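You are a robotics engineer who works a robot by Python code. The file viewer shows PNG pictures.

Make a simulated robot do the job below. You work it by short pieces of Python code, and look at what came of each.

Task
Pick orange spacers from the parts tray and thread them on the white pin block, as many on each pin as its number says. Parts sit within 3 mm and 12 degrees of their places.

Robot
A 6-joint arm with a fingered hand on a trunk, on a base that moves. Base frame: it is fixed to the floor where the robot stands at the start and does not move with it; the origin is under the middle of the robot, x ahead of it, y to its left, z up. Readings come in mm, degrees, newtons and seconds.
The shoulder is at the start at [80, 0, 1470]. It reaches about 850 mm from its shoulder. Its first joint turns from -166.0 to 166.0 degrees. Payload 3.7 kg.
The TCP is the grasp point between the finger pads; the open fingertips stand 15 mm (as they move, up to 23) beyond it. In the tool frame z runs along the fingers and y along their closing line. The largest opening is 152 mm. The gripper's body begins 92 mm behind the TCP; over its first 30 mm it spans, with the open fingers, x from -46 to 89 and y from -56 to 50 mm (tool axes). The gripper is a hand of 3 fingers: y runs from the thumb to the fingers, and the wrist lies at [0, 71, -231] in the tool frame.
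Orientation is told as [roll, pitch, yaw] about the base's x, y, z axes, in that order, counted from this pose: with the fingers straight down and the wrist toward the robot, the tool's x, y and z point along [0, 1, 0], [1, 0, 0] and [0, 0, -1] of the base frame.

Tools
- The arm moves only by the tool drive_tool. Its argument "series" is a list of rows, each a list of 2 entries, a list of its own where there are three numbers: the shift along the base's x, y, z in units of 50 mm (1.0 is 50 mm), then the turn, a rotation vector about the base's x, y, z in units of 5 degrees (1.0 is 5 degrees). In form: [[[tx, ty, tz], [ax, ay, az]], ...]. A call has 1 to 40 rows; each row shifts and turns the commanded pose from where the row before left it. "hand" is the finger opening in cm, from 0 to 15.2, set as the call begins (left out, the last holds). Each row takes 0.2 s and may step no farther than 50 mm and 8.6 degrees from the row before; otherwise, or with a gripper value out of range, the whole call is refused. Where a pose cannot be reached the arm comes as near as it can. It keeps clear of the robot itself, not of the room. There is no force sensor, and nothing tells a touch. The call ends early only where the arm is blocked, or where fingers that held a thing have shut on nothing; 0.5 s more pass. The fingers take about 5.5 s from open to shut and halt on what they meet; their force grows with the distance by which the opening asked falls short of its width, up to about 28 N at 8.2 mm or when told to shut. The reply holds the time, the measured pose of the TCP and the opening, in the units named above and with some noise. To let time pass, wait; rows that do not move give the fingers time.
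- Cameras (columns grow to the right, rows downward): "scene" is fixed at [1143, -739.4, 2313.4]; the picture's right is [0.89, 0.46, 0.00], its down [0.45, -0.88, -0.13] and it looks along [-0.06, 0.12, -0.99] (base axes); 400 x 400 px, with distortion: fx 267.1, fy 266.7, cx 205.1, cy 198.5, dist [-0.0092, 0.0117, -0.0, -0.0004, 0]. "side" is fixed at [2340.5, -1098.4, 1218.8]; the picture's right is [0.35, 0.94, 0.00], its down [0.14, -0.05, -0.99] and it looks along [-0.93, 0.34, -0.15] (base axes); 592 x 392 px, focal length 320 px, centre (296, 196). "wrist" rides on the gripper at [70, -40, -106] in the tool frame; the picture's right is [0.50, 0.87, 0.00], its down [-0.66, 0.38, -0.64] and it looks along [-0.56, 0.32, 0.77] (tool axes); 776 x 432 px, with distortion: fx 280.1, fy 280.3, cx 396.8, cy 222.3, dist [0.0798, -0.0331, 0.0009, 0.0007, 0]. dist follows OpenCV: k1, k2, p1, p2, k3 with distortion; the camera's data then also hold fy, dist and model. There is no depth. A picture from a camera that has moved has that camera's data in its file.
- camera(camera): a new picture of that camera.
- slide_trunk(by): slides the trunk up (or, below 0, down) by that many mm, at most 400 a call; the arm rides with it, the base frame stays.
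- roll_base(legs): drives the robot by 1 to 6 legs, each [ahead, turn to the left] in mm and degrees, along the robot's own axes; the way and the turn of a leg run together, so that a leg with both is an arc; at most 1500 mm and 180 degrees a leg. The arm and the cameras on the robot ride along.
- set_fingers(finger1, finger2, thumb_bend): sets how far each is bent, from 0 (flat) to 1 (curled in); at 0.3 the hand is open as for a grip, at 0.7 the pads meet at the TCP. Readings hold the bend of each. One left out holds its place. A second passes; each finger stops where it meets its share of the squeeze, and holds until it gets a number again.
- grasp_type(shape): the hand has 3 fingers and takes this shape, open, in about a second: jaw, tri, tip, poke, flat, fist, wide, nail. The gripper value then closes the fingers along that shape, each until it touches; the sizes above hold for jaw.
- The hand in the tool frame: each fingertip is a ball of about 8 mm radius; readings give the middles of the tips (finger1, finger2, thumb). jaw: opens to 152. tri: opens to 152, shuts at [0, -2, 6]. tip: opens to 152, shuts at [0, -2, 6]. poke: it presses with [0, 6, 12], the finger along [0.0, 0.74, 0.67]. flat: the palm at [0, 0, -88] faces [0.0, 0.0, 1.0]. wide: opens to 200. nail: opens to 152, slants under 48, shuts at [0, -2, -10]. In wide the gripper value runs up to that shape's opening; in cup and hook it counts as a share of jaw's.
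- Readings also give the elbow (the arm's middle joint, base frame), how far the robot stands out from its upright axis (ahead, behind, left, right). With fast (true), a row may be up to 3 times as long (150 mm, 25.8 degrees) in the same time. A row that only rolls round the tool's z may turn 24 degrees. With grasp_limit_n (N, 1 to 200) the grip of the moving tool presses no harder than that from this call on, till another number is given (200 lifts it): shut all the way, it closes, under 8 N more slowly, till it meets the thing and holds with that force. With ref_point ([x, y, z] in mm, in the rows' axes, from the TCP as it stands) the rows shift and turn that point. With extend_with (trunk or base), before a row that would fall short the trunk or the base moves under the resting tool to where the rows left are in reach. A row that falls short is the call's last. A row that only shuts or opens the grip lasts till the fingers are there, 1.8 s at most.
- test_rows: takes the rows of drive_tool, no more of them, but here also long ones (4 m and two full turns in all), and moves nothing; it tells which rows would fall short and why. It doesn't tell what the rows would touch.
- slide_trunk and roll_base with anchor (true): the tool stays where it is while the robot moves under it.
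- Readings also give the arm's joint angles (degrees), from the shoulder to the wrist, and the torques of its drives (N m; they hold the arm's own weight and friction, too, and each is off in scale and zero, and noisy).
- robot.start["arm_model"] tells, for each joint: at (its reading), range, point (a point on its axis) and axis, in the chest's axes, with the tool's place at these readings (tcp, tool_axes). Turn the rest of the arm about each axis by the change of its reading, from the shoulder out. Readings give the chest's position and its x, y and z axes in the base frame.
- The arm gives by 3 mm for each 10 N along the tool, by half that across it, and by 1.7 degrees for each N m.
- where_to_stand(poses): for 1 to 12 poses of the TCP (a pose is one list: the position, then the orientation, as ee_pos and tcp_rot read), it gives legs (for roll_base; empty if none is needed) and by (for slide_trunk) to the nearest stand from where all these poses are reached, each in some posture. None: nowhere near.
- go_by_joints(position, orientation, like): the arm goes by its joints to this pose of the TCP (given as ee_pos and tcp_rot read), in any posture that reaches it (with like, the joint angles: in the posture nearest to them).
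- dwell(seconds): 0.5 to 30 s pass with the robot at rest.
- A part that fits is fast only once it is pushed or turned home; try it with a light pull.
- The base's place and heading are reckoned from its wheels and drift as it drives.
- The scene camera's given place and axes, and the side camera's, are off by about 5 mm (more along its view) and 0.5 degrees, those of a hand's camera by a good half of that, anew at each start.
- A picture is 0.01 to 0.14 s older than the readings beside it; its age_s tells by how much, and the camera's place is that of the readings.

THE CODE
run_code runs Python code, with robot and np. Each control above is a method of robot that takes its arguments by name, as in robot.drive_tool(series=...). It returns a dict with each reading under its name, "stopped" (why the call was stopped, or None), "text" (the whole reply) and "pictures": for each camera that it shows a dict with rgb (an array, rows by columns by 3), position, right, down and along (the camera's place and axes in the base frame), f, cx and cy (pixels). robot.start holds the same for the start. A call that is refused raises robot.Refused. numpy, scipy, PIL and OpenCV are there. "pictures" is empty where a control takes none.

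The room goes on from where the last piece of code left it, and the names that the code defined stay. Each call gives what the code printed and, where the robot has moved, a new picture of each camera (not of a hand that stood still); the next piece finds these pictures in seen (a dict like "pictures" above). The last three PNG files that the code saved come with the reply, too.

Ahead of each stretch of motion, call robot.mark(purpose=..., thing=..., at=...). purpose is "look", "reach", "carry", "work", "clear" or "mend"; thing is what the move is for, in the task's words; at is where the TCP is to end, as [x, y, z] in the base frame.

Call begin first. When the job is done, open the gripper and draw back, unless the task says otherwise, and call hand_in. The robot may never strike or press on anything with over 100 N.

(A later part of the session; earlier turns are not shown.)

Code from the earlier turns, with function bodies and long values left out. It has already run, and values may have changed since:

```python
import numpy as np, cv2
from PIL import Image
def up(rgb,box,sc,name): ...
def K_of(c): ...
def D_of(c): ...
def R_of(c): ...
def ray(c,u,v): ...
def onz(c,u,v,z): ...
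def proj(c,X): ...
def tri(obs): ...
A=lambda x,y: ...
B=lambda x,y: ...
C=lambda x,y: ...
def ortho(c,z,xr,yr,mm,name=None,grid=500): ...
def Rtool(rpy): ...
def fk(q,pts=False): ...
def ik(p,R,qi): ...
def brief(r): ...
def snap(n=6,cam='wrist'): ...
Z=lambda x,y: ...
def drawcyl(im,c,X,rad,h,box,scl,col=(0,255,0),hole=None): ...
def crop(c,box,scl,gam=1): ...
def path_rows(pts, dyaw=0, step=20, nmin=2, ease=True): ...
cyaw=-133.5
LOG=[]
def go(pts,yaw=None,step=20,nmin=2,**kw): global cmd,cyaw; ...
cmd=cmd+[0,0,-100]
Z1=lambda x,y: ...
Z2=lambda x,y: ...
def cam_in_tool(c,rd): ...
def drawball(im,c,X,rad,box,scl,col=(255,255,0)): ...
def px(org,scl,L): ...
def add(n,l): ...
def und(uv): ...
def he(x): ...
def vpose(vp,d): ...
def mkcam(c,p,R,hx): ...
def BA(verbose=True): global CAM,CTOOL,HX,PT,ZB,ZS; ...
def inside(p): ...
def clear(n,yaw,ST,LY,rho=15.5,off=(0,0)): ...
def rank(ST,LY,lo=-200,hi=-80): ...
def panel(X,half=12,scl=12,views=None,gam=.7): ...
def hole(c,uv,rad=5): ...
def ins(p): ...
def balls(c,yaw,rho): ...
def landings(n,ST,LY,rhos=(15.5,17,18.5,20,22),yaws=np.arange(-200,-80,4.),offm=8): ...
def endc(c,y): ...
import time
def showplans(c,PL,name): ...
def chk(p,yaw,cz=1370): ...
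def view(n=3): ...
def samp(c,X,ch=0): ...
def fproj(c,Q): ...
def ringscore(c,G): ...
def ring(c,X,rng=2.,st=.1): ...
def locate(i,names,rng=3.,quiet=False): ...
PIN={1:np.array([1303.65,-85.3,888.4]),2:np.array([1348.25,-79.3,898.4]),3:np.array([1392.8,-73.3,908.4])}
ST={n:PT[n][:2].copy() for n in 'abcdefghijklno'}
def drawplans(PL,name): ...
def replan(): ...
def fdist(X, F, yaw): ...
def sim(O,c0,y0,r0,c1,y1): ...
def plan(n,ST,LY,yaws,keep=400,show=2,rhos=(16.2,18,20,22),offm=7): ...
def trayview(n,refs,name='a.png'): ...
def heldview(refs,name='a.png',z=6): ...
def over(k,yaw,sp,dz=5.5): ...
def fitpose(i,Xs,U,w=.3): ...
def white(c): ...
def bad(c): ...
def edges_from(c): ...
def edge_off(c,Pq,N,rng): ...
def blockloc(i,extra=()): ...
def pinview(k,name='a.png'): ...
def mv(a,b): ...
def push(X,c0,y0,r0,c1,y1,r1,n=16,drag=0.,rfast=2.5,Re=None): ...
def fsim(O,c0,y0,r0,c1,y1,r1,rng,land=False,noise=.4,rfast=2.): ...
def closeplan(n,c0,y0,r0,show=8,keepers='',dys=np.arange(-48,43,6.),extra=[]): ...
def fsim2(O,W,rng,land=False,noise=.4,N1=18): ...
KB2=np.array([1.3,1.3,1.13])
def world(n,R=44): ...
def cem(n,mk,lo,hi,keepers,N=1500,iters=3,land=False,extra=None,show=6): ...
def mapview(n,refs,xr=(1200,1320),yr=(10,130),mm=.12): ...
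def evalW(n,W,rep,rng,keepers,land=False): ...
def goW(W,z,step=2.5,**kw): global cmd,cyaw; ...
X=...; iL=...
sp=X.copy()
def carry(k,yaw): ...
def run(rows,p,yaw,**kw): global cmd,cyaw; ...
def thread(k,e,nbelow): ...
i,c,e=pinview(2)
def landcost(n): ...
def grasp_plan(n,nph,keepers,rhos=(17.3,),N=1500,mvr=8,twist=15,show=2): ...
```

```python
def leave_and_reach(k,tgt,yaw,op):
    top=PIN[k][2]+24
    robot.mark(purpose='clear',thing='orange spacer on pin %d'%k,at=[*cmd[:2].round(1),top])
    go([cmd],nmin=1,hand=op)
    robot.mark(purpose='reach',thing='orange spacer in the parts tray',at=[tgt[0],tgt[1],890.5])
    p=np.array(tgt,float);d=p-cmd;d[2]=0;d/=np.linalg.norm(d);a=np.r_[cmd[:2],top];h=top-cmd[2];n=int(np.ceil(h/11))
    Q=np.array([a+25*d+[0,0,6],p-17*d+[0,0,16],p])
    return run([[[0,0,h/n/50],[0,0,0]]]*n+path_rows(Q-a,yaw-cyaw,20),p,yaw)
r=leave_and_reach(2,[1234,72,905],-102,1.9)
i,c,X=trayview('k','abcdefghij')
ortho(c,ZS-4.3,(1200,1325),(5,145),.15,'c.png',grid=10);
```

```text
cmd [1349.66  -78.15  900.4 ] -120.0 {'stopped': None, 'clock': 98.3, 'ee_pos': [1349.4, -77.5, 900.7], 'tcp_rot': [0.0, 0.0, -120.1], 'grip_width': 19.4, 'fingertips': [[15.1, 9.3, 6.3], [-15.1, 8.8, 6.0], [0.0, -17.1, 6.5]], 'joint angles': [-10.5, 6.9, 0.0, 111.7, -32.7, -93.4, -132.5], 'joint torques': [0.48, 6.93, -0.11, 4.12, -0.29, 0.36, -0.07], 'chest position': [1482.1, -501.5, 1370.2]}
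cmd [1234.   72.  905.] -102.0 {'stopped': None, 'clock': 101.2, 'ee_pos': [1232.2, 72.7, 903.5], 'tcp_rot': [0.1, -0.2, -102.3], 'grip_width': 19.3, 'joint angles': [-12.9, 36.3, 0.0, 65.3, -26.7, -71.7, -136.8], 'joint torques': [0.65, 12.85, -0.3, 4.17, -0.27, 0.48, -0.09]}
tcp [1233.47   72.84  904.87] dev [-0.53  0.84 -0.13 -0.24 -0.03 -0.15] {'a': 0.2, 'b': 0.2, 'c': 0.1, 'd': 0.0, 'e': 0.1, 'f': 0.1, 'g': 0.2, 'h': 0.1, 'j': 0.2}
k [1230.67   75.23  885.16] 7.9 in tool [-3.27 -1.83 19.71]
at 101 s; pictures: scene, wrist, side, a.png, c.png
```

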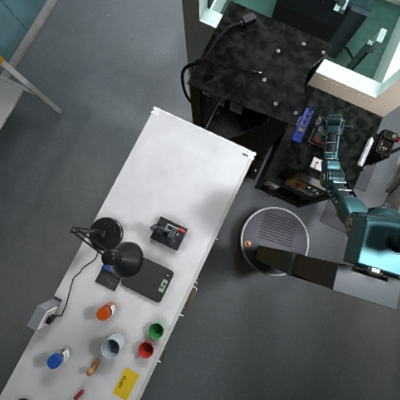

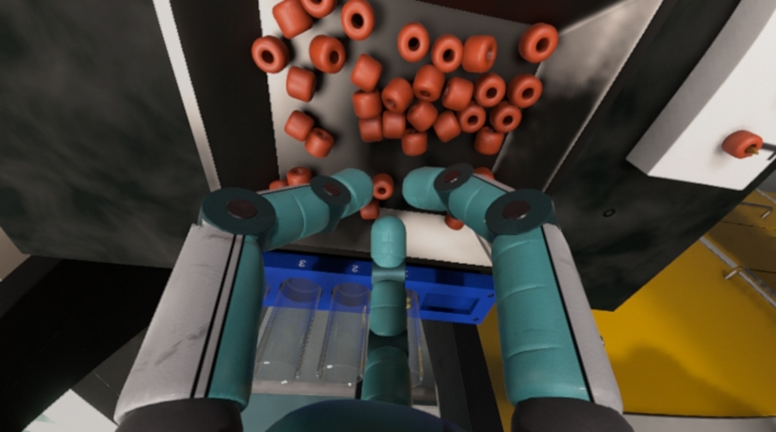

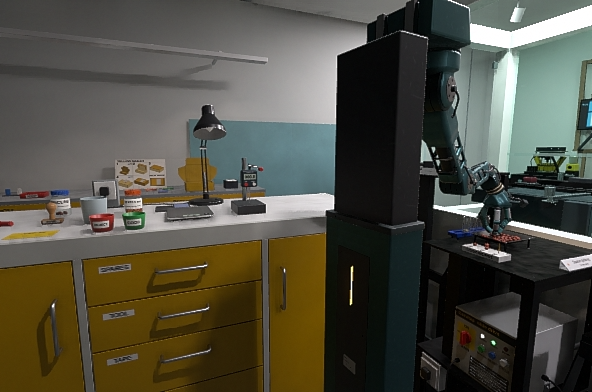

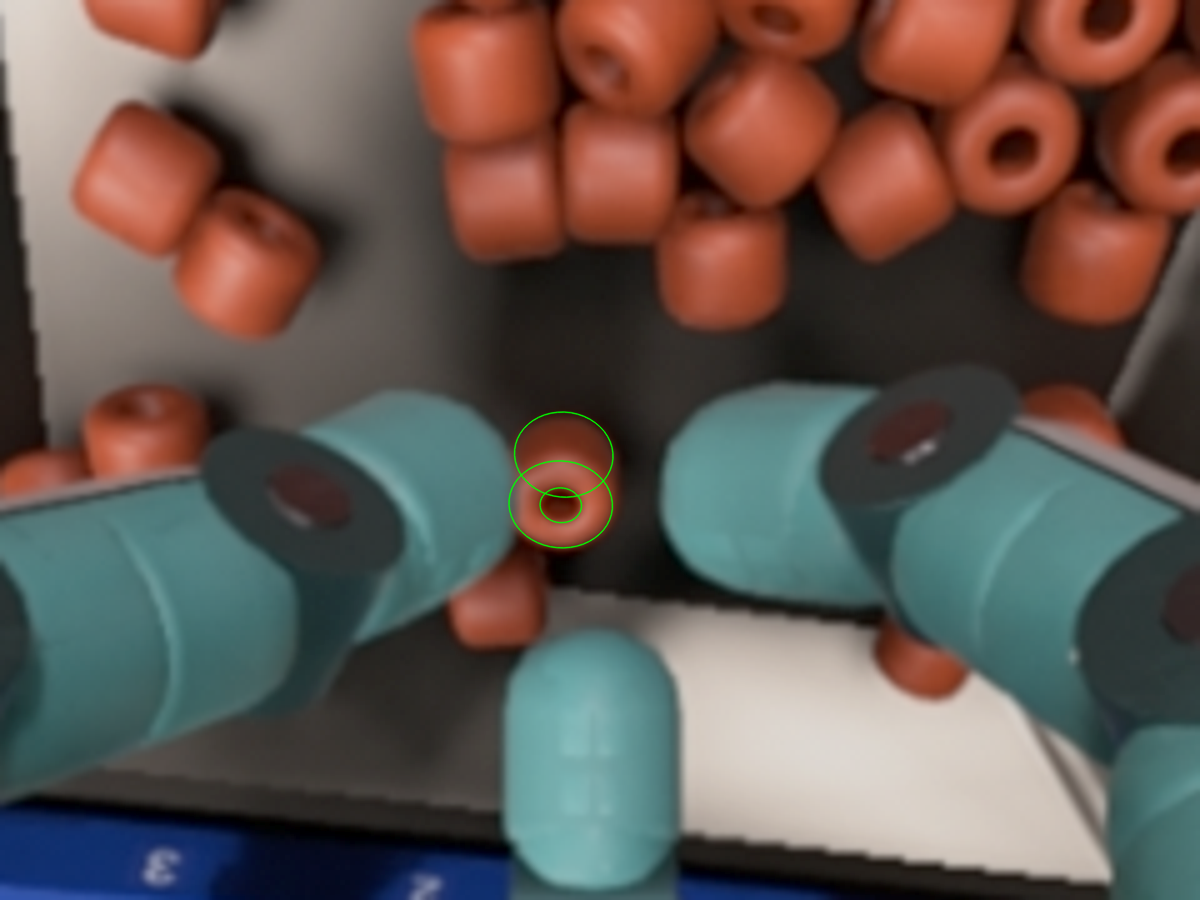

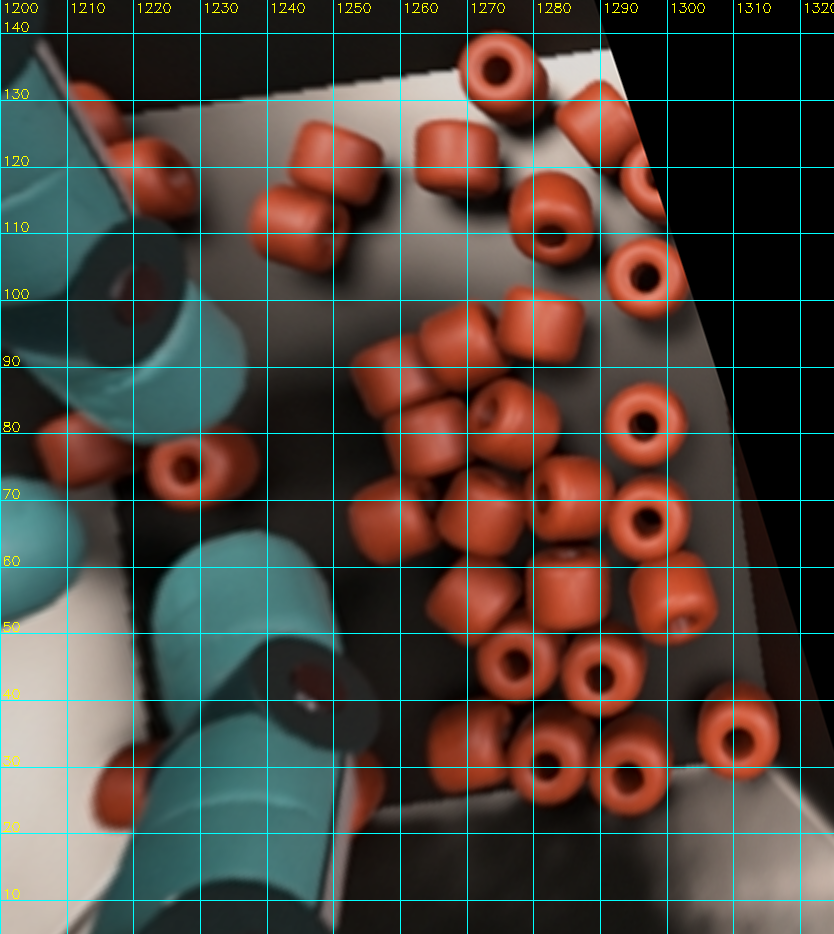

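```python
r=go([[1233.6,73.2,896],[1233.3,74.2,890.0]],step=3)
r=go([cmd],nmin=1,hand=0,grasp_limit_n=5)
i,c,X=heldview('abcdefghj','b.png')
if 6<r['grip_width']<11.5:
    robot.mark(purpose='carry',thing='orange spacer to pin 3',at=[1393,-73,890.5])
    r=go([cmd+[0,0,26]],step=6.5)
    i,c,X=heldview('abcdefghj');iL=i
```

```text
cmd [1233.3   74.2  890. ] -102.0 {'stopped': None, 'clock': 102.7, 'ee_pos': [1232.3, 75.0, 888.0], 'tcp_rot': [-0.1, 0.0, -102.3], 'grip_width': 19.3, 'fingertips': [[15.1, 9.3, 6.3], [-15.1, 8.8, 6.0], [0.0, -17.1, 6.5]], 'joint angles': [-12.9, 36.4, 0.0, 62.0, -27.2, -68.6, -135.1], 'joint torques': [0.47, 12.36, -0.31, 4.31, -0.22, 0.38, -0.06], 'chest position': [1482.0, -501.4, 1370.2]}
cmd [1233.3   74.2  890. ] -102.0 {'stopped': None, 'clock': 104.0, 'ee_pos': [1232.4, 74.7, 887.6], 'tcp_rot': [-0.1, 0.0, -102.3], 'grip_width': 11.4, 'fingertips': [[10.0, 5.6, 4.8], [-10.2, 6.6, 4.9], [0.2, -12.0, 5.3]], 'joint angles': [-12.9, 36.3, 0.0, 62.1, -27.2, -68.6, -135.1], 'joint torques': [0.47, 12.79, -0.26, 4.24, -0.28, 0.44, -0.04], 'chest position': [1482.0, -501.4, 1370.2]}
tcp [1232.39   74.36  890.47] dev [-0.91  0.16  0.47 -0.08 -0.   -0.13] {'a': 0.2, 'b': 0.3, 'c': 0.2, 'd': 0.0, 'e': 0.1, 'f': 0.1, 'g': 0.2, 'h': 0.1, 'j': 0.0}
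bore in tool [-1.03  0.74  6.  ] 7.6
cmd [1233.3   74.2  916. ] -102.0 {'stopped': None, 'clock': 105.1, 'ee_pos': [1232.1, 75.1, 914.6], 'tcp_rot': [-0.1, 0.1, -102.2], 'grip_width': 11.4, 'fingertips': [[10.0, 5.6, 4.8], [-10.2, 6.6, 4.9], [0.2, -12.0, 5.3]], 'joint angles': [-12.8, 36.6, 0.0, 67.1, -26.4, -73.2, -137.7], 'joint torques': [0.55, 13.54, -0.25, 3.96, -0.23, 0.4, -0.11], 'chest position': [1482.0, -501.5, 1370.2]}
tcp [1233.2    74.47  915.36] dev [-0.1   0.27 -0.64 -0.01  0.06 -0.11] {'a': 0.1, 'b': 0.1, 'c': 0.0, 'd': 0.1, 'e': 0.2, 'f': 0.2, 'g': 0.2, 'h': 0.2, 'j': 0.0}
bore in tool [-0.95  0.7   6.  ] 7.4
at 105 s; pictures: scene, wrist, side, b.png, a.png
```

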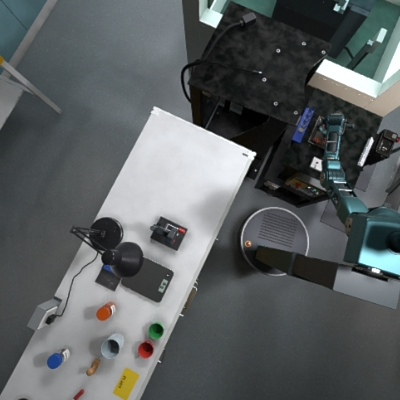

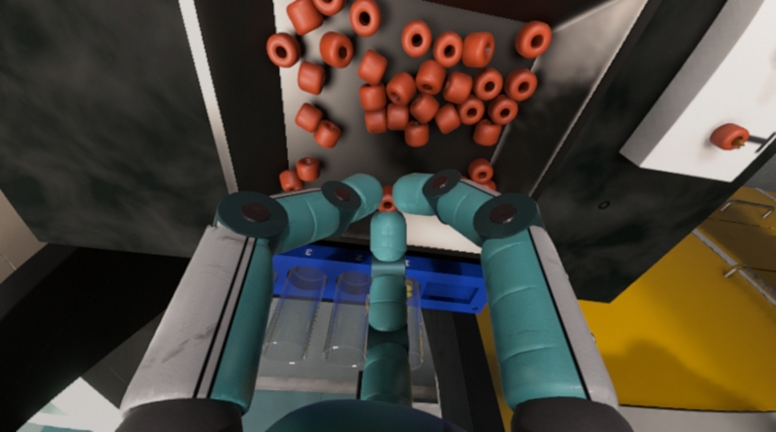

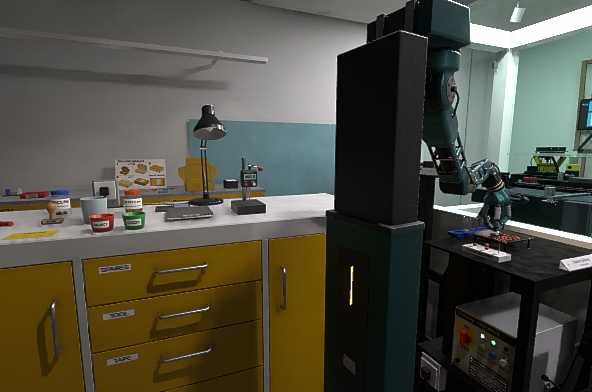

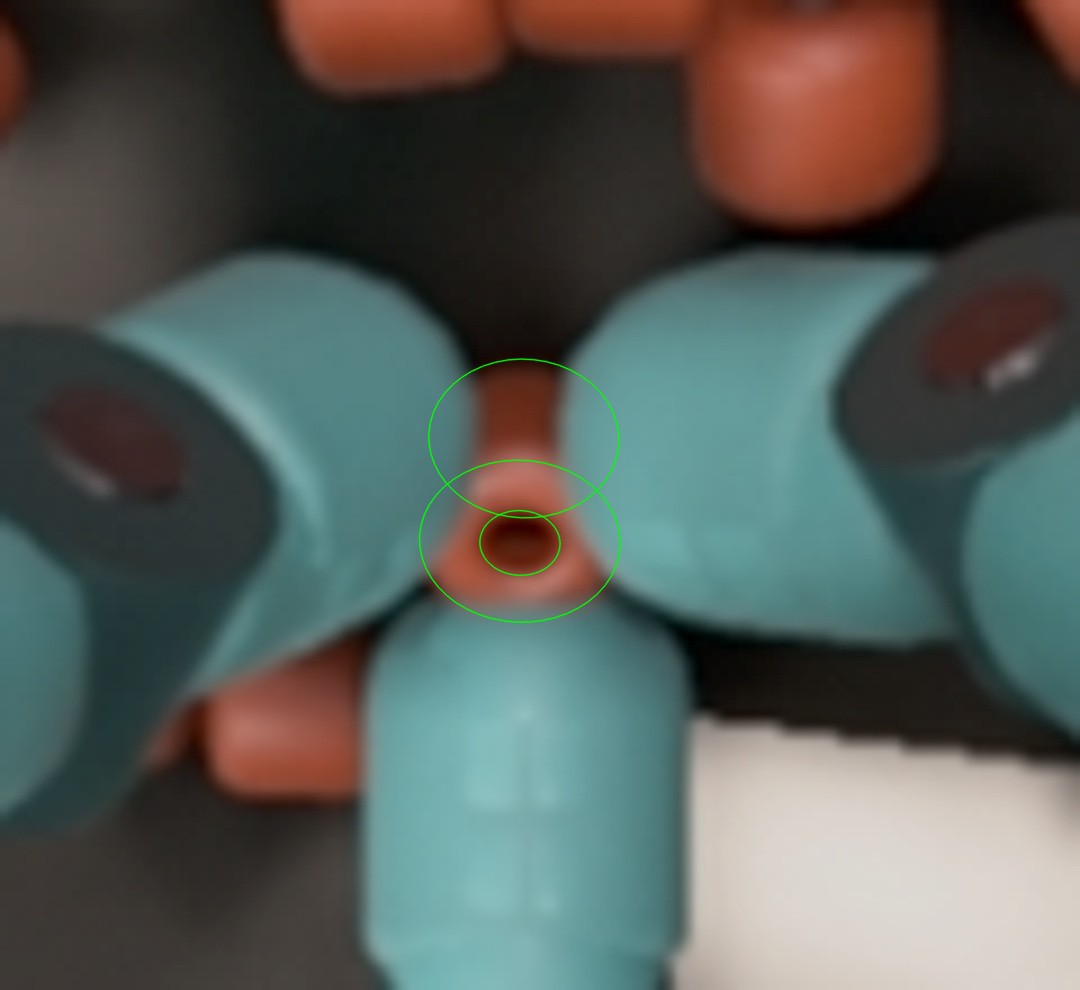

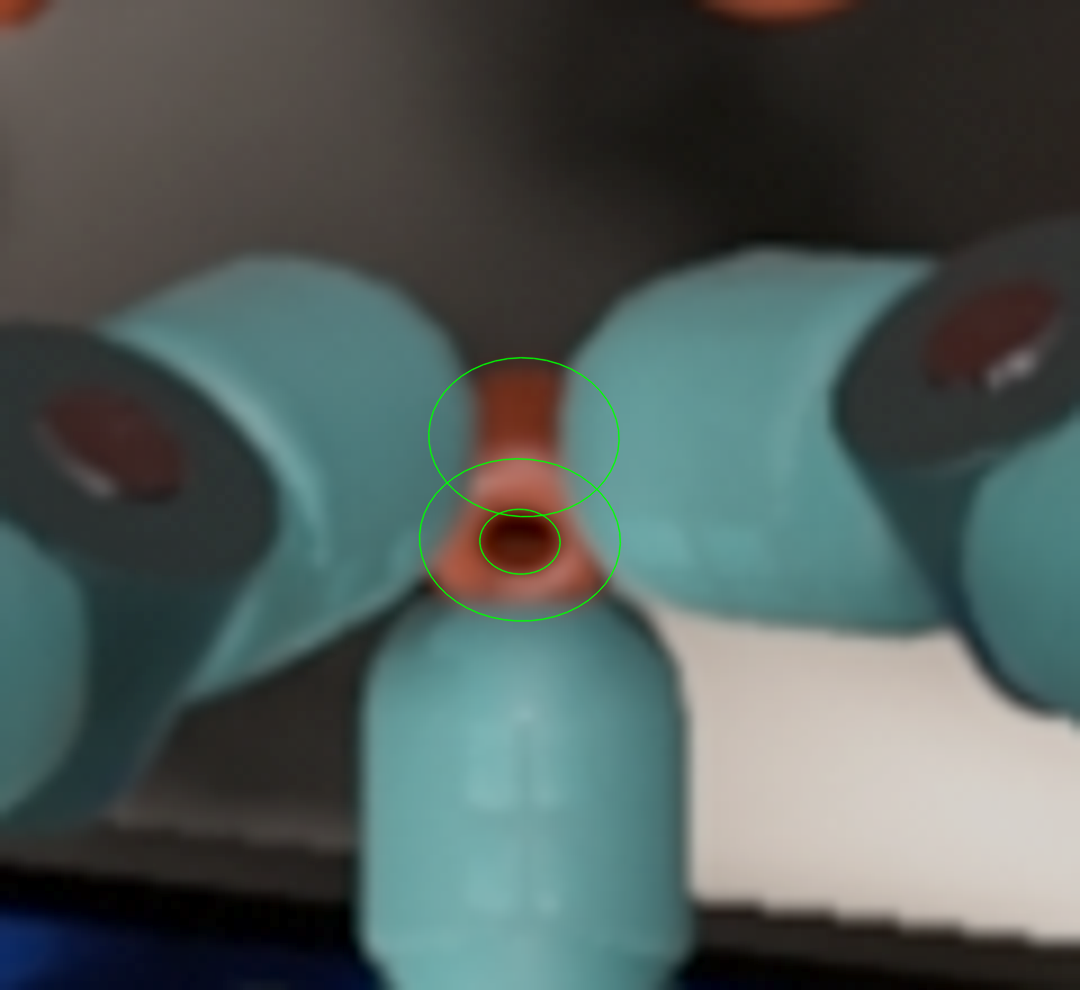

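```python
sp=X.copy();sp[2]=6;del ST['k']
print(chk(over(3,-140,sp,18),-140))
r=carry(3,-140)
i,c,e=pinview(3)
```

```text
(array([  -4.66,   11.09,    0.  ,  116.33,  -39.66, -107.54, -127.92]), np.float64(2.149618696121338e-13))
cmd [1394.2   -73.28  926.9 ] -140.0 {'stopped': None, 'clock': 108.4, 'ee_pos': [1394.8, -72.6, 925.3], 'tcp_rot': [0.3, -0.1, -140.1], 'grip_width': 11.0, 'joint angles': [-4.9, 10.1, 0.0, 113.5, -39.1, -104.9, -125.4], 'joint torques': [0.52, 7.57, -0.31, 3.89, -0.39, 0.38, -0.11]}
blockloc n 412 dev [ 0.25 -0.36  0.53  0.02  0.09 -0.19] med 0.1
pin tip - spacer bottom [-0.53  0.04 -3.04]
at 108 s; pictures: scene, wrist, side, a.png
```

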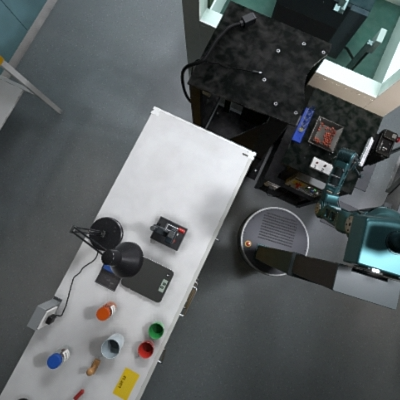

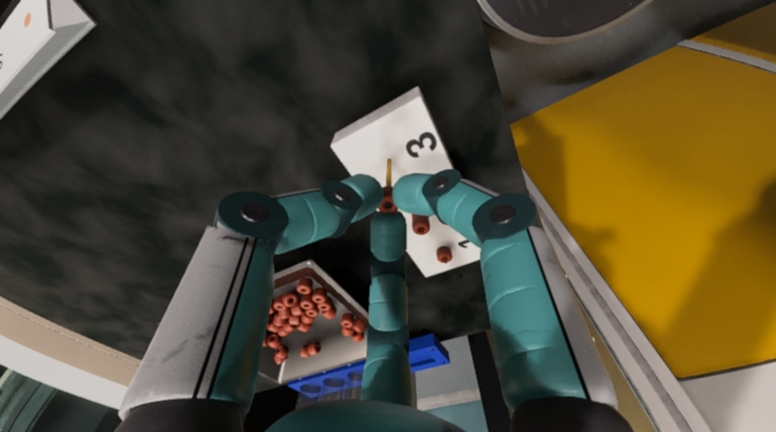

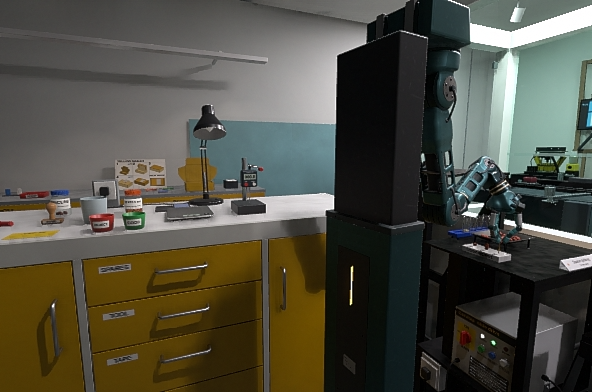

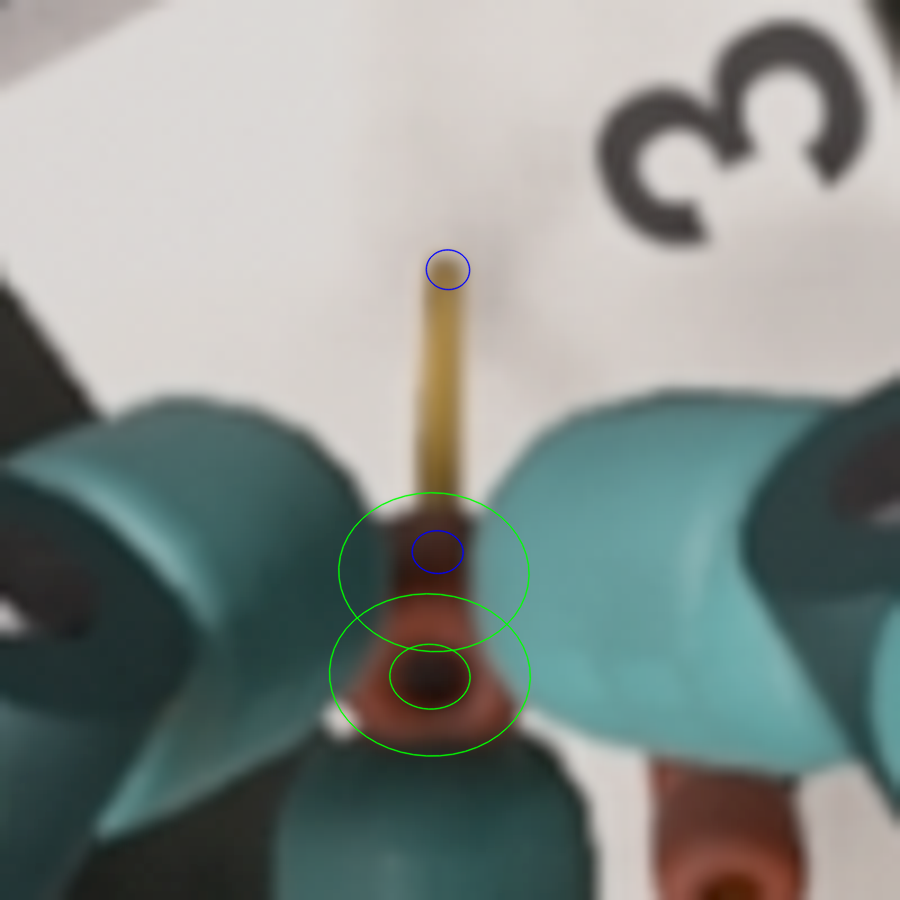

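```python
ortho(c,ZS-4.3,(1200,1325),(0,145),.15,'c.png',grid=10);iT=i
xy=cmd[:2]+[-.3,-.3]
r=goW([(*xy,cyaw)]*2,[cmd[2]-2.2,cmd[2]-15],step=3)
i,c,e=pinview(3)
```

```text
cmd [1393.9   -73.58  911.9 ] -140.0 {'stopped': None, 'clock': 110.1, 'ee_pos': [1392.6, -73.2, 911.1], 'tcp_rot': [0.3, -0.1, -140.1], 'grip_width': 11.2, 'fingertips': [[9.4, 6.2, 5.9], [-10.2, 5.8, 6.1], [0.2, -12.0, 5.3]], 'joint angles': [-5.0, 9.0, 0.0, 111.6, -38.6, -102.5, -123.4], 'joint torques': [0.56, 7.04, -0.39, 4.11, -0.35, 0.33, -0.07]}
blockloc n 346 dev [ 0.19 -0.33  1.31  0.03  0.11 -0.21] med 0.1
pin tip - spacer bottom [-0.16  0.32 11.19]
at 110 s; pictures: scene, wrist, side, c.png, a.png
```

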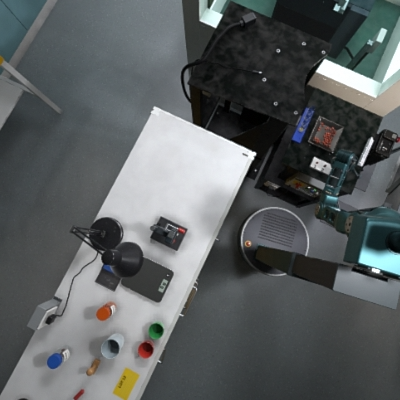

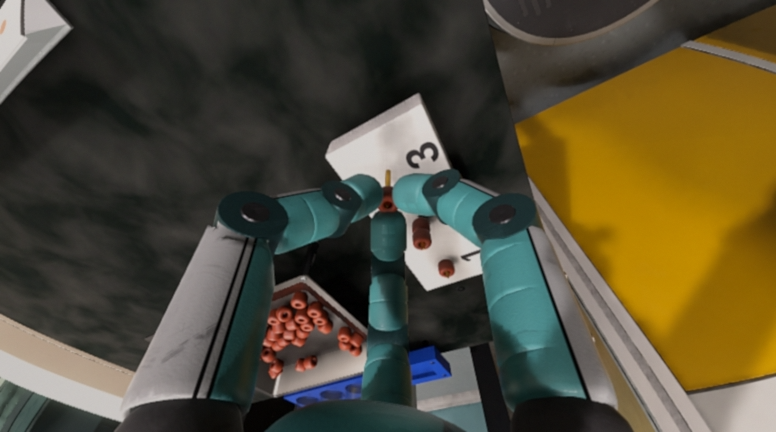

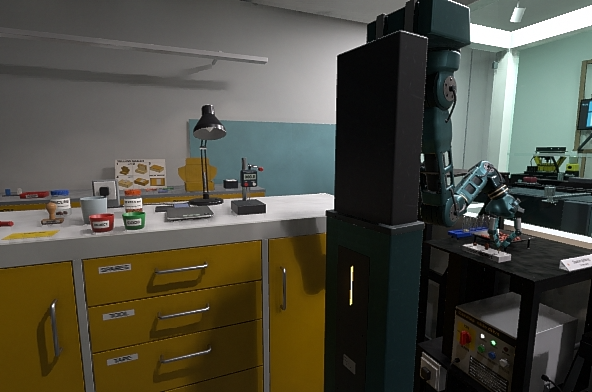

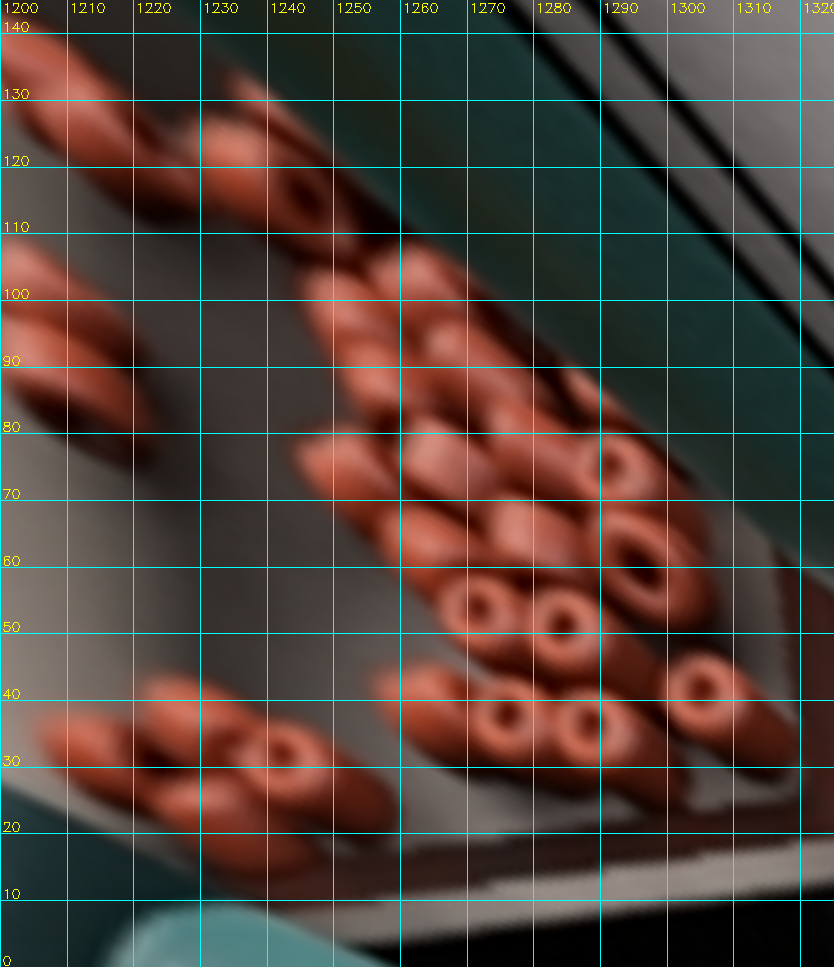

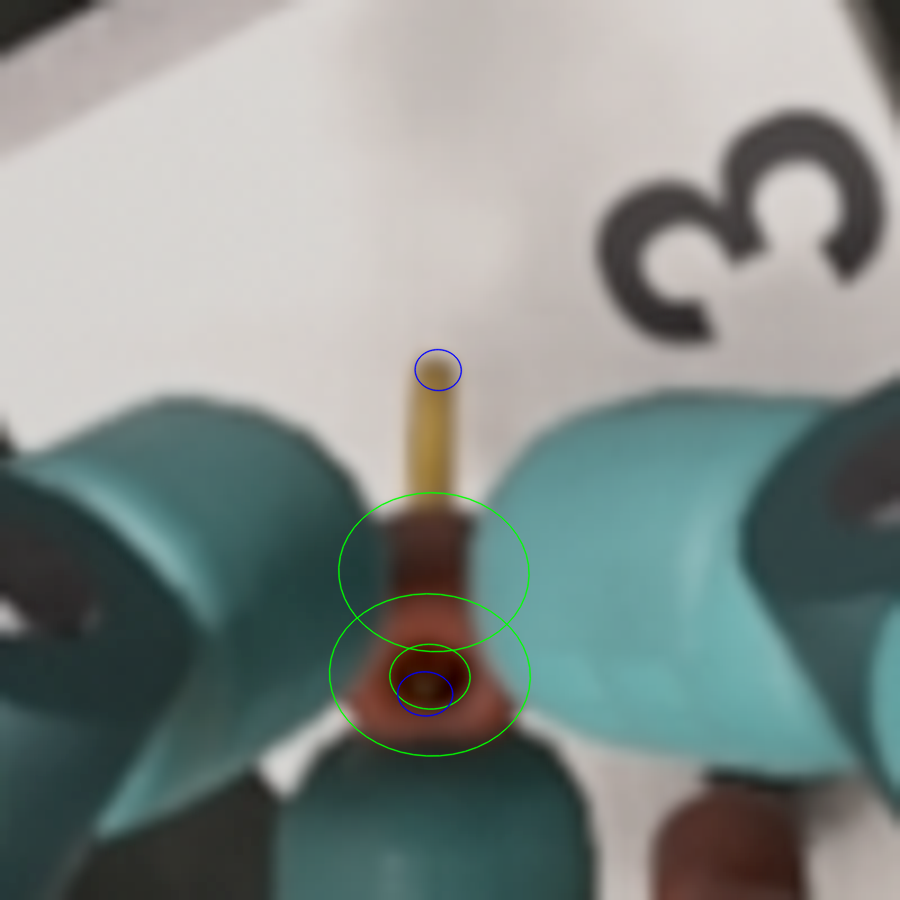

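```python
r=go([[cmd[0],cmd[1]+.1,890.3]],step=4.5)
i,c,e=pinview(3)
mv((1238,31.5),(1237,33));mv((1222,27),(1223,27.5));mv((1239.4,19.2),(1239,18.5));mv((1213,79),(1213,85))
t0=time.time();R5={}
for n in 'oejhgacd':
    R5[n]=grasp_plan(n,2,'',rhos=(17.5,21),mvr=10,twist=20,show=1,N=1200)
print(time.time()-t0)
```

```text
cmd [1393.9   -73.48  890.3 ] -140.0 {'stopped': None, 'clock': 111.6, 'ee_pos': [1392.5, -73.1, 890.0], 'tcp_rot': [0.3, -0.1, -140.1], 'grip_width': 11.2, 'fingertips': [[10.1, 5.5, 5.6], [-10.2, 5.8, 6.1], [0.2, -12.0, 5.3]], 'joint angles': [-4.9, 7.7, 0.0, 108.4, -38.1, -99.0, -120.5], 'joint torques': [0.54, 6.7, -0.2, 4.16, -0.41, 0.34, -0.12], 'chest position': [1482.1, -501.5, 1370.2]}
blockloc n 250 dev [ 0.24 -0.36  1.68  0.1   0.08 -0.23] med 0.1
pin tip - spacer bottom [-0.22  0.23 32.42]
o rho 17.5 phases 2
[[1249.9, 33.3, -88.6, 17.5], [1252.0, 31.9, -84.8, 17.5], [1257.8, 29.8, -84.3, 17.5]] cost 4.47 jam 0.00 gap 17.9 tot 42 {'o': (1258, 28), 'c': (1284, 33)}
   target/any/upright/wall [ 1.51 -6.41  3.7   0.41]
o rho 21 phases 2
[[1247.9, 31.5, -86.0, 21.0], [1250.2, 37.9, -100.8, 21.0], [1255.0, 29.5, -81.8, 18.0]] cost 3.52 jam 0.00 gap 16.7 tot 47 {'o': (1255, 29)}
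   target/any/upright/wall [ 3.43 -4.85  4.07  2.  ]
e rho 17.5 phases 2
[[1274.5, 46.8, -98.7, 17.5], [1281.5, 42.9, -95.6, 17.5], [1286.0, 49.2, -110.7, 17.5]] cost 6.67 jam 0.72 gap 17.0 tot 156 {'e': (1286, 50), 'a': (1312, 35), 'b': (1308, 21), 'c': (1284, 24), 'd': (1307, 45), 'f': (1307, 69), 'g': (1300, 90)}
   target/any/upright/wall [ 1.29 -7.37 -7.32  0.  ]
e rho 21 phases 2
[[1280.1, 50.3, -88.3, 21.0], [1271.8, 43.7, -104.2, 21.0], [1273.1, 38.2, -94.5, 18.0]] cost 9.37 jam 3.76 gap 14.4 tot 135 {'e': (1273, 39), 'a': (1314, 34), 'b': (1290, 13), 'c': (1279, 18), 'd': (1290, 43), 'f': (1304, 67), 'o': (1247, 18)}
   target/any/upright/wall [ 4.53 -7.27 -4.23  0.  ]
j rho 17.5 phases 2
[[1275.0, 126.8, -147.6, 17.5], [1282.5, 124.7, -154.0, 17.5], [1285.0, 129.6, -137.6, 17.5]] cost 4.37 jam 0.42 gap 17.9 tot 75 {'j': (1285, 131), 'h': (1302, 99), 'i': (1314, 112)}
   target/any/upright/wall [ 1.   -5.64  7.28  1.12]
j rho 21 phases 2
[[1271.5, 125.5, -151.2, 21.0], [1274.3, 128.7, -144.3, 21.0], [1284.3, 128.1, -150.9, 18.0]] cost 4.81 jam 0.48 gap 17.5 tot 66 {'j': (1284, 130), 'h': (1298, 102), 'i': (1309, 113)}
   target/any/upright/wall [ 1.01 -4.5   6.65  2.38]
h rho 17.5 phases 2
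[[1300.1, 102.4, -126.0, 17.5], [1295.2, 102.3, -113.7, 17.5], [1294.8, 98.3, -108.5, 17.5]] cost 3.90 jam 0.00 gap 18.0 tot 99 {'h': (1296, 99), 'g': (1293, 80), 'i': (1286, 116)}
   target/any/upright/wall [ 1.18 -5.47 -2.39  4.59]
h rho 21 phases 2
[[1299.6, 102.1, -127.4, 21.0], [1294.1, 100.8, -109.7, 21.0], [1293.7, 95.6, -106.8, 18.0]] cost 5.02 jam 0.48 gap 18.0 tot 117 {'h': (1295, 96), 'f': (1300, 64), 'g': (1295, 74), 'i': (1285, 111)}
   target/any/upright/wall [ 5.09 -4.89 -2.62  5.87]
g rho 17.5 phases 2
[[1300.4, 88.3, -119.5, 17.5], [1295.6, 86.1, -114.9, 17.5], [1292.2, 88.7, -100.2, 17.5]] cost 2.68 jam 0.04 gap 18.1 tot 116 {'g': (1292, 87), 'e': (1280, 44), 'f': (1294, 66), 'h': (1281, 102), 'i': (1298, 121)}
   target/any/upright/wall [ 1.42 -5.31 -1.61  2.81]
g rho 21 phases 2
[[1298.9, 89.0, -118.4, 21.0], [1293.5, 86.2, -121.1, 21.0], [1295.0, 76.2, -128.8, 18.0]] cost 3.72 jam 0.40 gap 19.5 tot 152 {'g': (1294, 78), 'b': (1295, 29), 'c': (1281, 29), 'd': (1288, 38), 'e': (1275, 39), 'f': (1288, 58), 'h': (1290, 98)}
   target/any/upright/wall [ 3.23 -5.96 -0.91  3.07]
a rho 17.5 phases 2
[[1311.8, 40.3, -112.3, 17.5], [1302.8, 40.8, -101.8, 17.5], [1300.8, 45.8, -98.2, 17.5]] cost 6.71 jam 0.07 gap 16.9 tot 106 {'a': (1301, 45), 'b': (1295, 24), 'c': (1273, 25), 'd': (1279, 52), 'e': (1270, 45), 'f': (1293, 73), 'g': (1297, 83)}
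   target/any/upright/wall [ 1.48 -6.1  -6.1   4.39]
a rho 21 phases 2
[[1313.6, 29.4, -87.3, 21.0], [1308.5, 34.5, -89.2, 21.0], [1309.8, 31.4, -91.9, 18.0]] cost 10.39 jam 0.01 gap 16.4 tot 36 {'a': (1311, 32), 'b': (1296, 39), 'c': (1281, 34), 'd': (1290, 49), 'f': (1297, 70)}
   target/any/upright/wall [ 1.54 -1.28 -0.81  9.18]
c rho 17.5 phases 2
[[1282.7, 31.7, -154.1, 17.5], [1284.0, 41.0, -156.4, 17.5], [1283.6, 42.5, -145.3, 17.5]] cost 9.33 jam 1.55 gap 17.0 tot 142 {'c': (1284, 42), 'a': (1312, 35), 'b': (1298, 31), 'd': (1288, 62), 'e': (1277, 61), 'f': (1298, 76), 'g': (1298, 87)}
   target/any/upright/wall [ 3.77 -4.55 -3.94  7.57]
c rho 21 phases 2
[[1281.7, 37.7, -81.6, 21.0], [1273.2, 39.7, -83.5, 21.0], [1263.7, 41.2, -98.6, 18.0]] cost 15.35 jam 8.00 gap 12.8 tot 172 {'c': (1263, 39), 'a': (1314, 38), 'b': (1264, 25), 'd': (1289, 45), 'e': (1277, 46), 'o': (1231, 30)}
   target/any/upright/wall [ 5.16 -6.93 -6.93  0.58]
d rho 17.5 phases 2
[[1293.3, 43.2, -102.4, 17.5], [1290.1, 46.0, -113.8, 17.5], [1286.2, 52.1, -113.1, 17.5]] cost 7.55 jam 1.30 gap 18.1 tot 157 {'d': (1286, 51), 'a': (1316, 41), 'b': (1290, 24), 'c': (1278, 26), 'e': (1271, 64), 'f': (1298, 83), 'g': (1297, 94)}
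   target/any/upright/wall [ 2.33 -7.46 -7.3   0.  ]
d rho 21 phases 2
[[1293.9, 38.4, -89.4, 21.0], [1290.4, 47.5, -94.7, 21.0], [1297.8, 47.7, -95.3, 18.0]] cost 8.90 jam 3.63 gap 16.2 tot 134 {'d': (1297, 48), 'a': (1316, 51), 'b': (1303, 25), 'c': (1294, 32), 'e': (1276, 53), 'f': (1305, 79), 'g': (1297, 88)}
   target/any/upright/wall [ 1.31 -6.   -5.73  2.31]
241.0496370792389
at 112 s; pictures: scene, wrist, side, a.png
```

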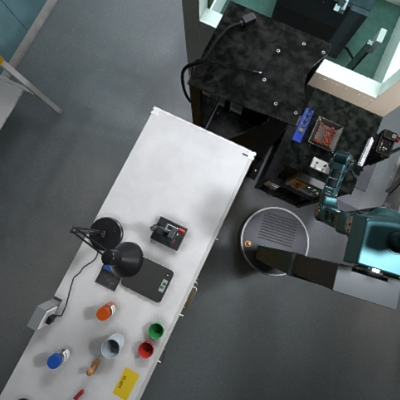

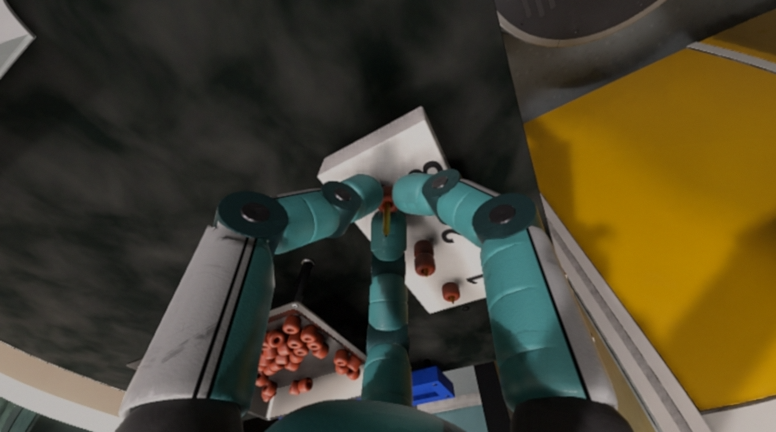

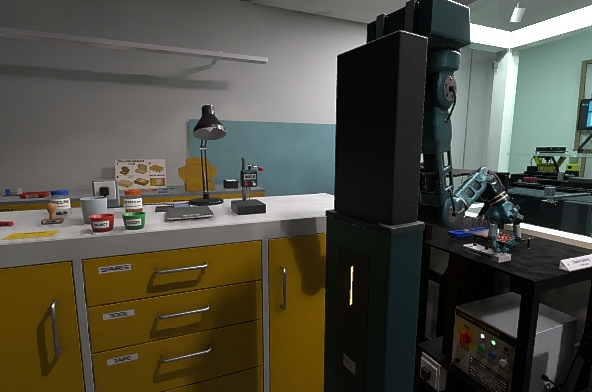

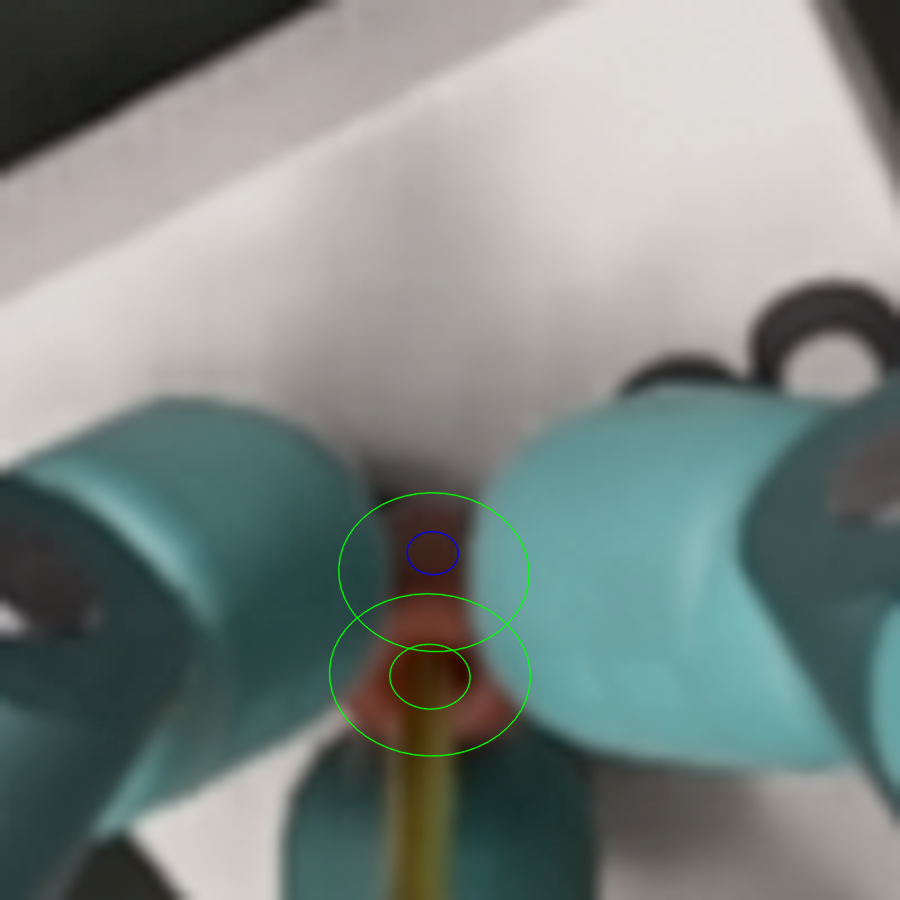

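```python
import inspect
def dsc(D_): return (5.3+np.sqrt(np.maximum(0,8.2**2-np.asarray(D_)**2)))/13.5
def wallD(W): return np.maximum(0,-ins(balls(W[...,:2],W[...,2],W[...,3])).min(-1))/1.73
def fsim2(O,W,rng,land=False,noise=.4,N1=14):
    f4=np.float32;Bn=len(W);n=len(O);nph=W.shape[1]-1
    cn=lambda *s:rng.normal(size=s)+1j*rng.normal(size=s)
    org=O[0]@[1,1j];X=((O@[1,1j])[None]+noise*cn(Bn,n)-org).astype(np.complex64)
    Cw=W[...,0]+1j*W[...,1]-org+noise*cn(Bn,1)*.5+noise*cn(Bn,nph+1)*(np.arange(nph+1)>0)
    I,J=np.triu_indices(n,1);m=np.linalg.norm(O[I]-O[J],axis=1)<24;I,J=I[m],J[m]
    near=np.nonzero(np.linalg.norm(O-O[0],axis=1)<46)[0];Kd=np.repeat(near,3);Kf=np.tile(np.arange(3),len(near))
    SI=np.eye(n,dtype=f4)[I];SJ=np.eye(n,dtype=f4)[J];SK=np.eye(n,dtype=f4)[Kd];SD=(SI-SJ).astype(np.complex64);SS=SI+SJ;SKc=SK.astype(np.complex64)
    mus=rng.uniform(.25,.55,(Bn,1)).astype(f4);mup=rng.uniform(.8,1.3,(Bn,1)).astype(f4);rc=rng.uniform(13.4,14.6,(Bn,1));w=rng.uniform(1,2.5,(Bn,1)).astype(f4)
    ang=np.array([60,-60,180]);rho=np.repeat(W[:,0,3:4],3,1).astype(float);N0,N2=2,18
    Fp=Cw[:,:1]+rho*np.exp(1j*np.radians(W[:,0,2:3]+ang));stuck=np.zeros((Bn,3),bool);jam=np.zeros(Bn);done=np.zeros(Bn,bool);wmin=np.full(Bn,99.)
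    for s_ in range(N0+N1*nph+N2):
        T=np.clip((s_+1-N0)/N1,0,nph);ph=int(min(max(np.ceil(T)-1,0),nph-1));t=T-ph;R_=rc*dsc(W[:,ph,4:]*(1-t)+W[:,ph+1,4:]*t)-(s_==0)
        if N0<=s_<N0+N1*nph:
            tg=W[:,ph+1,3:4];rho=np.where(tg>rho,tg,np.where(stuck,rho,np.maximum(tg,rho-.8)))
        elif s_>=N0: rho=np.where(stuck,rho,np.maximum(8,rho-.45))
        er=np.exp(1j*np.radians((W[:,ph,2]*(1-t)+W[:,ph+1,2]*t)[:,None]+ang));F=(Cw[:,ph]*(1-t)+Cw[:,ph+1]*t)[:,None]+rho*er;dF=(F-Fp)[:,Kf];Fp=F
        d=X[:,Kd]-F[:,Kf];e=er[:,Kf];sx=(d*e.conj()).real;d=d-(np.maximum(0,sx)*(1-1/KB2[Kf])-np.minimum(0,sx)*.06)*e;Lf=abs(d);nf=(d/Lf).astype(np.complex64);pf=(R_-Lf).astype(f4);tf=(dF*nf.conj()).imag.astype(f4);nfc=nf.conj()
        d=X[:,I]-X[:,J];L=abs(d);nn=d/L;pp=11.5-L;nnc=nn.conj()
        v=np.zeros((Bn,n),np.complex64);om=np.zeros((Bn,n),f4);ln=np.zeros_like(pp);lt=ln.copy();fn=np.zeros_like(pf);ft=fn.copy()
        for it in range(10):
            u=v[:,Kd]*nfc;a=np.maximum(0,fn+.7*(pf-u.real));v+=((a-fn)*nf)@SKc;fn=a
            u=(v[:,I]-v[:,J])*nnc;a=np.maximum(0,ln+.4*(pp-u.real));v+=((a-ln)*nn)@SD;ln=a
            for _ in range(2):
                b=np.clip(ft-((v[:,Kd]*nfc).imag-om[:,Kd]-tf)/(1+w)*.8,-mup*fn,mup*fn);v+=(1j*(b-ft)*nf)@SKc;om-=w*((b-ft)@SK);ft=b
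            b=np.clip(lt-.8*(((v[:,I]-v[:,J])*nnc).imag-om[:,I]-om[:,J])/(2+2*w),-mus*ln,mus*ln);v+=(1j*(b-lt)*nn)@SD;om-=w*((b-lt)@SS);lt=b
        X=X+v*~done[:,None];res=(pf-(v[:,Kd]*nfc).real).reshape(Bn,-1,3);stuck=res.max(1)>.35
        two=(np.sort(res[:,1:],2)[:,:,1]>-.1).any(1)&(s_>0);x0=X[:,0]+org;wmin=np.minimum(wmin,ins(np.c_[x0.real,x0.imag]))
        jam+=np.where(done,0,np.maximum(0,res[:,1:].max((1,2))-.15)+.3*two);done|=res[:,0].min(1)>.05
    gap=abs(X[:,1:]-X[:,:1]).min(1)
    return jam+np.where(done,0,5)+np.maximum(0,3.3-wmin),gap-.7,X+org,abs(X[:,0]-Cw[:,-1])
def grasp_plan(n,keepers,rh,N=1200,mvr=12,twist=18,show=1,iters=4):
    O,nm=world(n,52)
    def needD(W):
        _,L=fdist(O[None],balls(W[:,0,:2],W[:,0,2],W[:,0,3]),W[:,0,2]);L=L.min(2);L[:,0]-=.8
        return np.sqrt(np.maximum(0,8.2**2-np.clip(L.min(1)-5.3,0,8.2)**2)),L.min(1)
    def mk(g):
        W=np.zeros((len(g),3,5));W[...,:3]=np.cumsum(g.reshape(len(g),-1,3),1);W[...,:2]+=ST[n];W[...,3]=rh
        if rh>20: W[:,-1,3]=17.5
        wd=wallD(W);W[:,0,4]=np.maximum(wd[:,0]+.7*(wd[:,0]>0),needD(W)[0]);W[:,1,4]=wd[:,1]+.7*(wd[:,1]>0);return W
    def f(W):
        L=needD(W)[1];d=ST[n]-W[:,0,:2]
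        return .1*W[:,0,4]+2*np.maximum(0,W[:,0,4]-6.3)+.8*np.maximum(0,10.5-L)+.2*(np.maximum(0,W[...,2]+78)+np.maximum(0,-160-W[...,2])).sum(1)+.5*np.maximum(0,np.linalg.norm(d,axis=1)-.6*rh)+.5*np.maximum(0,W[:,1,4]-W[:,0,4])+wallD(W)[:,2]
    print(n,rh,end=' ');return cem(n,mk,[-13,-13,-160]+[-mvr,-mvr,-twist]*2,[13,13,-78]+[mvr,mvr,twist]*2,keepers,N=N,iters=iters,land=True,extra=f,show=show)
t0=time.time();R5={}
for n in 'ogjh':
    for rh in(17.5,21): R5[n,rh]=grasp_plan(n,'',rh)
print(time.time()-t0)
```

```text
o 17.5 [[1260.8, 24.9, -78.0, 17.5, 6.7], [1259.6, 36.2, -78.5, 17.5, 0.0], [1252.6, 31.5, -84.2, 17.5, 0.0]] cost 3.18 jam 0.14 gap 14.8 tot 69 {'o': (1253, 32), 'c': (1286, 41), 'd': (1295, 49), 'e': (1278, 49)}
o 21 [[1244.5, 32.4, -137.6, 21.0, 5.9], [1246.8, 44.4, -133.5, 21.0, 0.0], [1250.2, 46.1, -139.5, 17.5, 0.0]] cost 0.81 jam 0.00 gap 17.8 tot 52 {'o': (1250, 46)}
g 17.5 [[1305.6, 88.4, -116.2, 17.5, 6.9], [1296.7, 82.7, -112.6, 17.5, 0.0], [1293.8, 78.4, -116.8, 17.5, 0.0]] cost 3.10 jam 0.05 gap 17.4 tot 121 {'g': (1295, 78), 'd': (1289, 42), 'e': (1277, 42), 'f': (1288, 62), 'h': (1290, 102)}
g 21 [[1307.9, 90.1, -112.0, 21.0, 7.3], [1296.9, 89.3, -112.3, 21.0, 0.0], [1295.5, 78.3, -114.8, 17.5, 0.0]] cost 5.43 jam 0.14 gap 17.2 tot 133 {'g': (1296, 78), 'c': (1283, 31), 'd': (1291, 43), 'e': (1278, 41), 'f': (1292, 59), 'h': (1288, 95), 'i': (1296, 119)}
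j 17.5 [[1272.2, 128.2, -149.6, 17.5, 6.1], [1280.9, 122.3, -161.3, 17.5, 0.0], [1284.6, 130.9, -143.9, 17.5, 0.0]] cost 3.81 jam 0.33 gap 17.2 tot 83 {'j': (1284, 131), 'h': (1303, 97), 'i': (1311, 108)}
j 21 [[1268.9, 127.6, -142.9, 21.0, 6.0], [1274.8, 125.6, -149.1, 21.0, 1.3], [1283.7, 129.9, -142.8, 17.5, 0.0]] cost 3.19 jam 0.84 gap 16.5 tot 64 {'j': (1283, 131), 'i': (1311, 115)}
h 17.5 [[1306.4, 96.2, -99.1, 17.5, 7.1], [1295.0, 102.9, -115.6, 17.5, 0.0], [1292.7, 97.3, -107.6, 17.5, 0.0]] cost 3.71 jam 0.01 gap 18.0 tot 95 {'h': (1295, 98), 'g': (1291, 80), 'i': (1287, 122), 'j': (1272, 136)}
h 21 [[1297.1, 103.9, -123.8, 21.0, 6.9], [1298.7, 99.7, -118.8, 21.0, 3.3], [1293.0, 97.7, -112.9, 17.5, 0.0]] cost 6.43 jam 0.44 gap 16.0 tot 94 {'h': (1294, 98), 'f': (1299, 66), 'g': (1292, 76), 'i': (1285, 112)}
78.12310576438904
at 112 s; pictures: none, as the robot has not moved
```

```python
r=leave_and_reach(3,[1244.8,32.4,908],-137.5,2.5)
i,c,X=trayview('o','abcdefghij')
im=ortho(c,ZS-4.3,(1200,1300),(-10,90),.1,grid=10)
for t in r['fingertips']:
    b=c['tcp']+c['Rt']@t;print(b,'wall',ins(b[:2]),'to o',np.linalg.norm((b-X)[:2]));cv2.circle(im,(int((b[0]-1200)/.1),int((90-b[1])/.1)),60,(255,255,0),2)
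Image.fromarray(im).save('b.png')
```

```text
cmd [1393.9   -73.48  890.3 ] -140.0 {'stopped': None, 'clock': 112.7, 'ee_pos': [1392.5, -73.1, 890.2], 'tcp_rot': [0.3, -0.1, -140.1], 'grip_width': 25.1, 'fingertips': [[17.1, 10.6, 5.7], [-16.8, 10.2, 6.2], [0.3, -19.3, 5.7]], 'joint angles': [-4.9, 7.7, 0.0, 108.4, -38.1, -99.0, -120.6], 'joint torques': [0.33, 7.17, -0.42, 4.02, -0.39, 0.31, -0.06], 'chest position': [1482.1, -501.5, 1370.2]}
cmd [1244.8   32.4  908. ] -137.5 {'stopped': None, 'clock': 116.0, 'ee_pos': [1242.9, 32.9, 907.4], 'tcp_rot': [0.0, 0.1, -137.6], 'grip_width': 24.3, 'joint angles': [-16.8, 35.8, 0.0, 66.7, -39.7, -93.9, -105.1], 'joint torques': [0.72, 12.43, -0.29, 3.97, -0.41, 0.19, -0.03]}
tcp [1244.27   32.12  907.67] dev [-0.53 -0.28 -0.33 -0.21  0.01  0.01] {'a': 0.2, 'b': 0.2, 'c': 0.1, 'd': 0.2, 'e': 0.4, 'f': 0.1, 'g': 0.1, 'h': 0.2, 'i': 0.2, 'j': 0.0}
o [1250.18   25.76  885.16] 8.1 in tool [ 8.63 -0.13 22.54]
[1247.99   12.32  902.04] wall -8.51673999559992 to o 13.611013115142955
[1225.4    37.6   901.46] wall 4.758937258443439 to o 27.468090741108824
[1258.71   44.9   901.93] wall 22.26568123225951 to o 20.957497820189875
at 116 s; pictures: scene, wrist, side, a.png, b.png
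```

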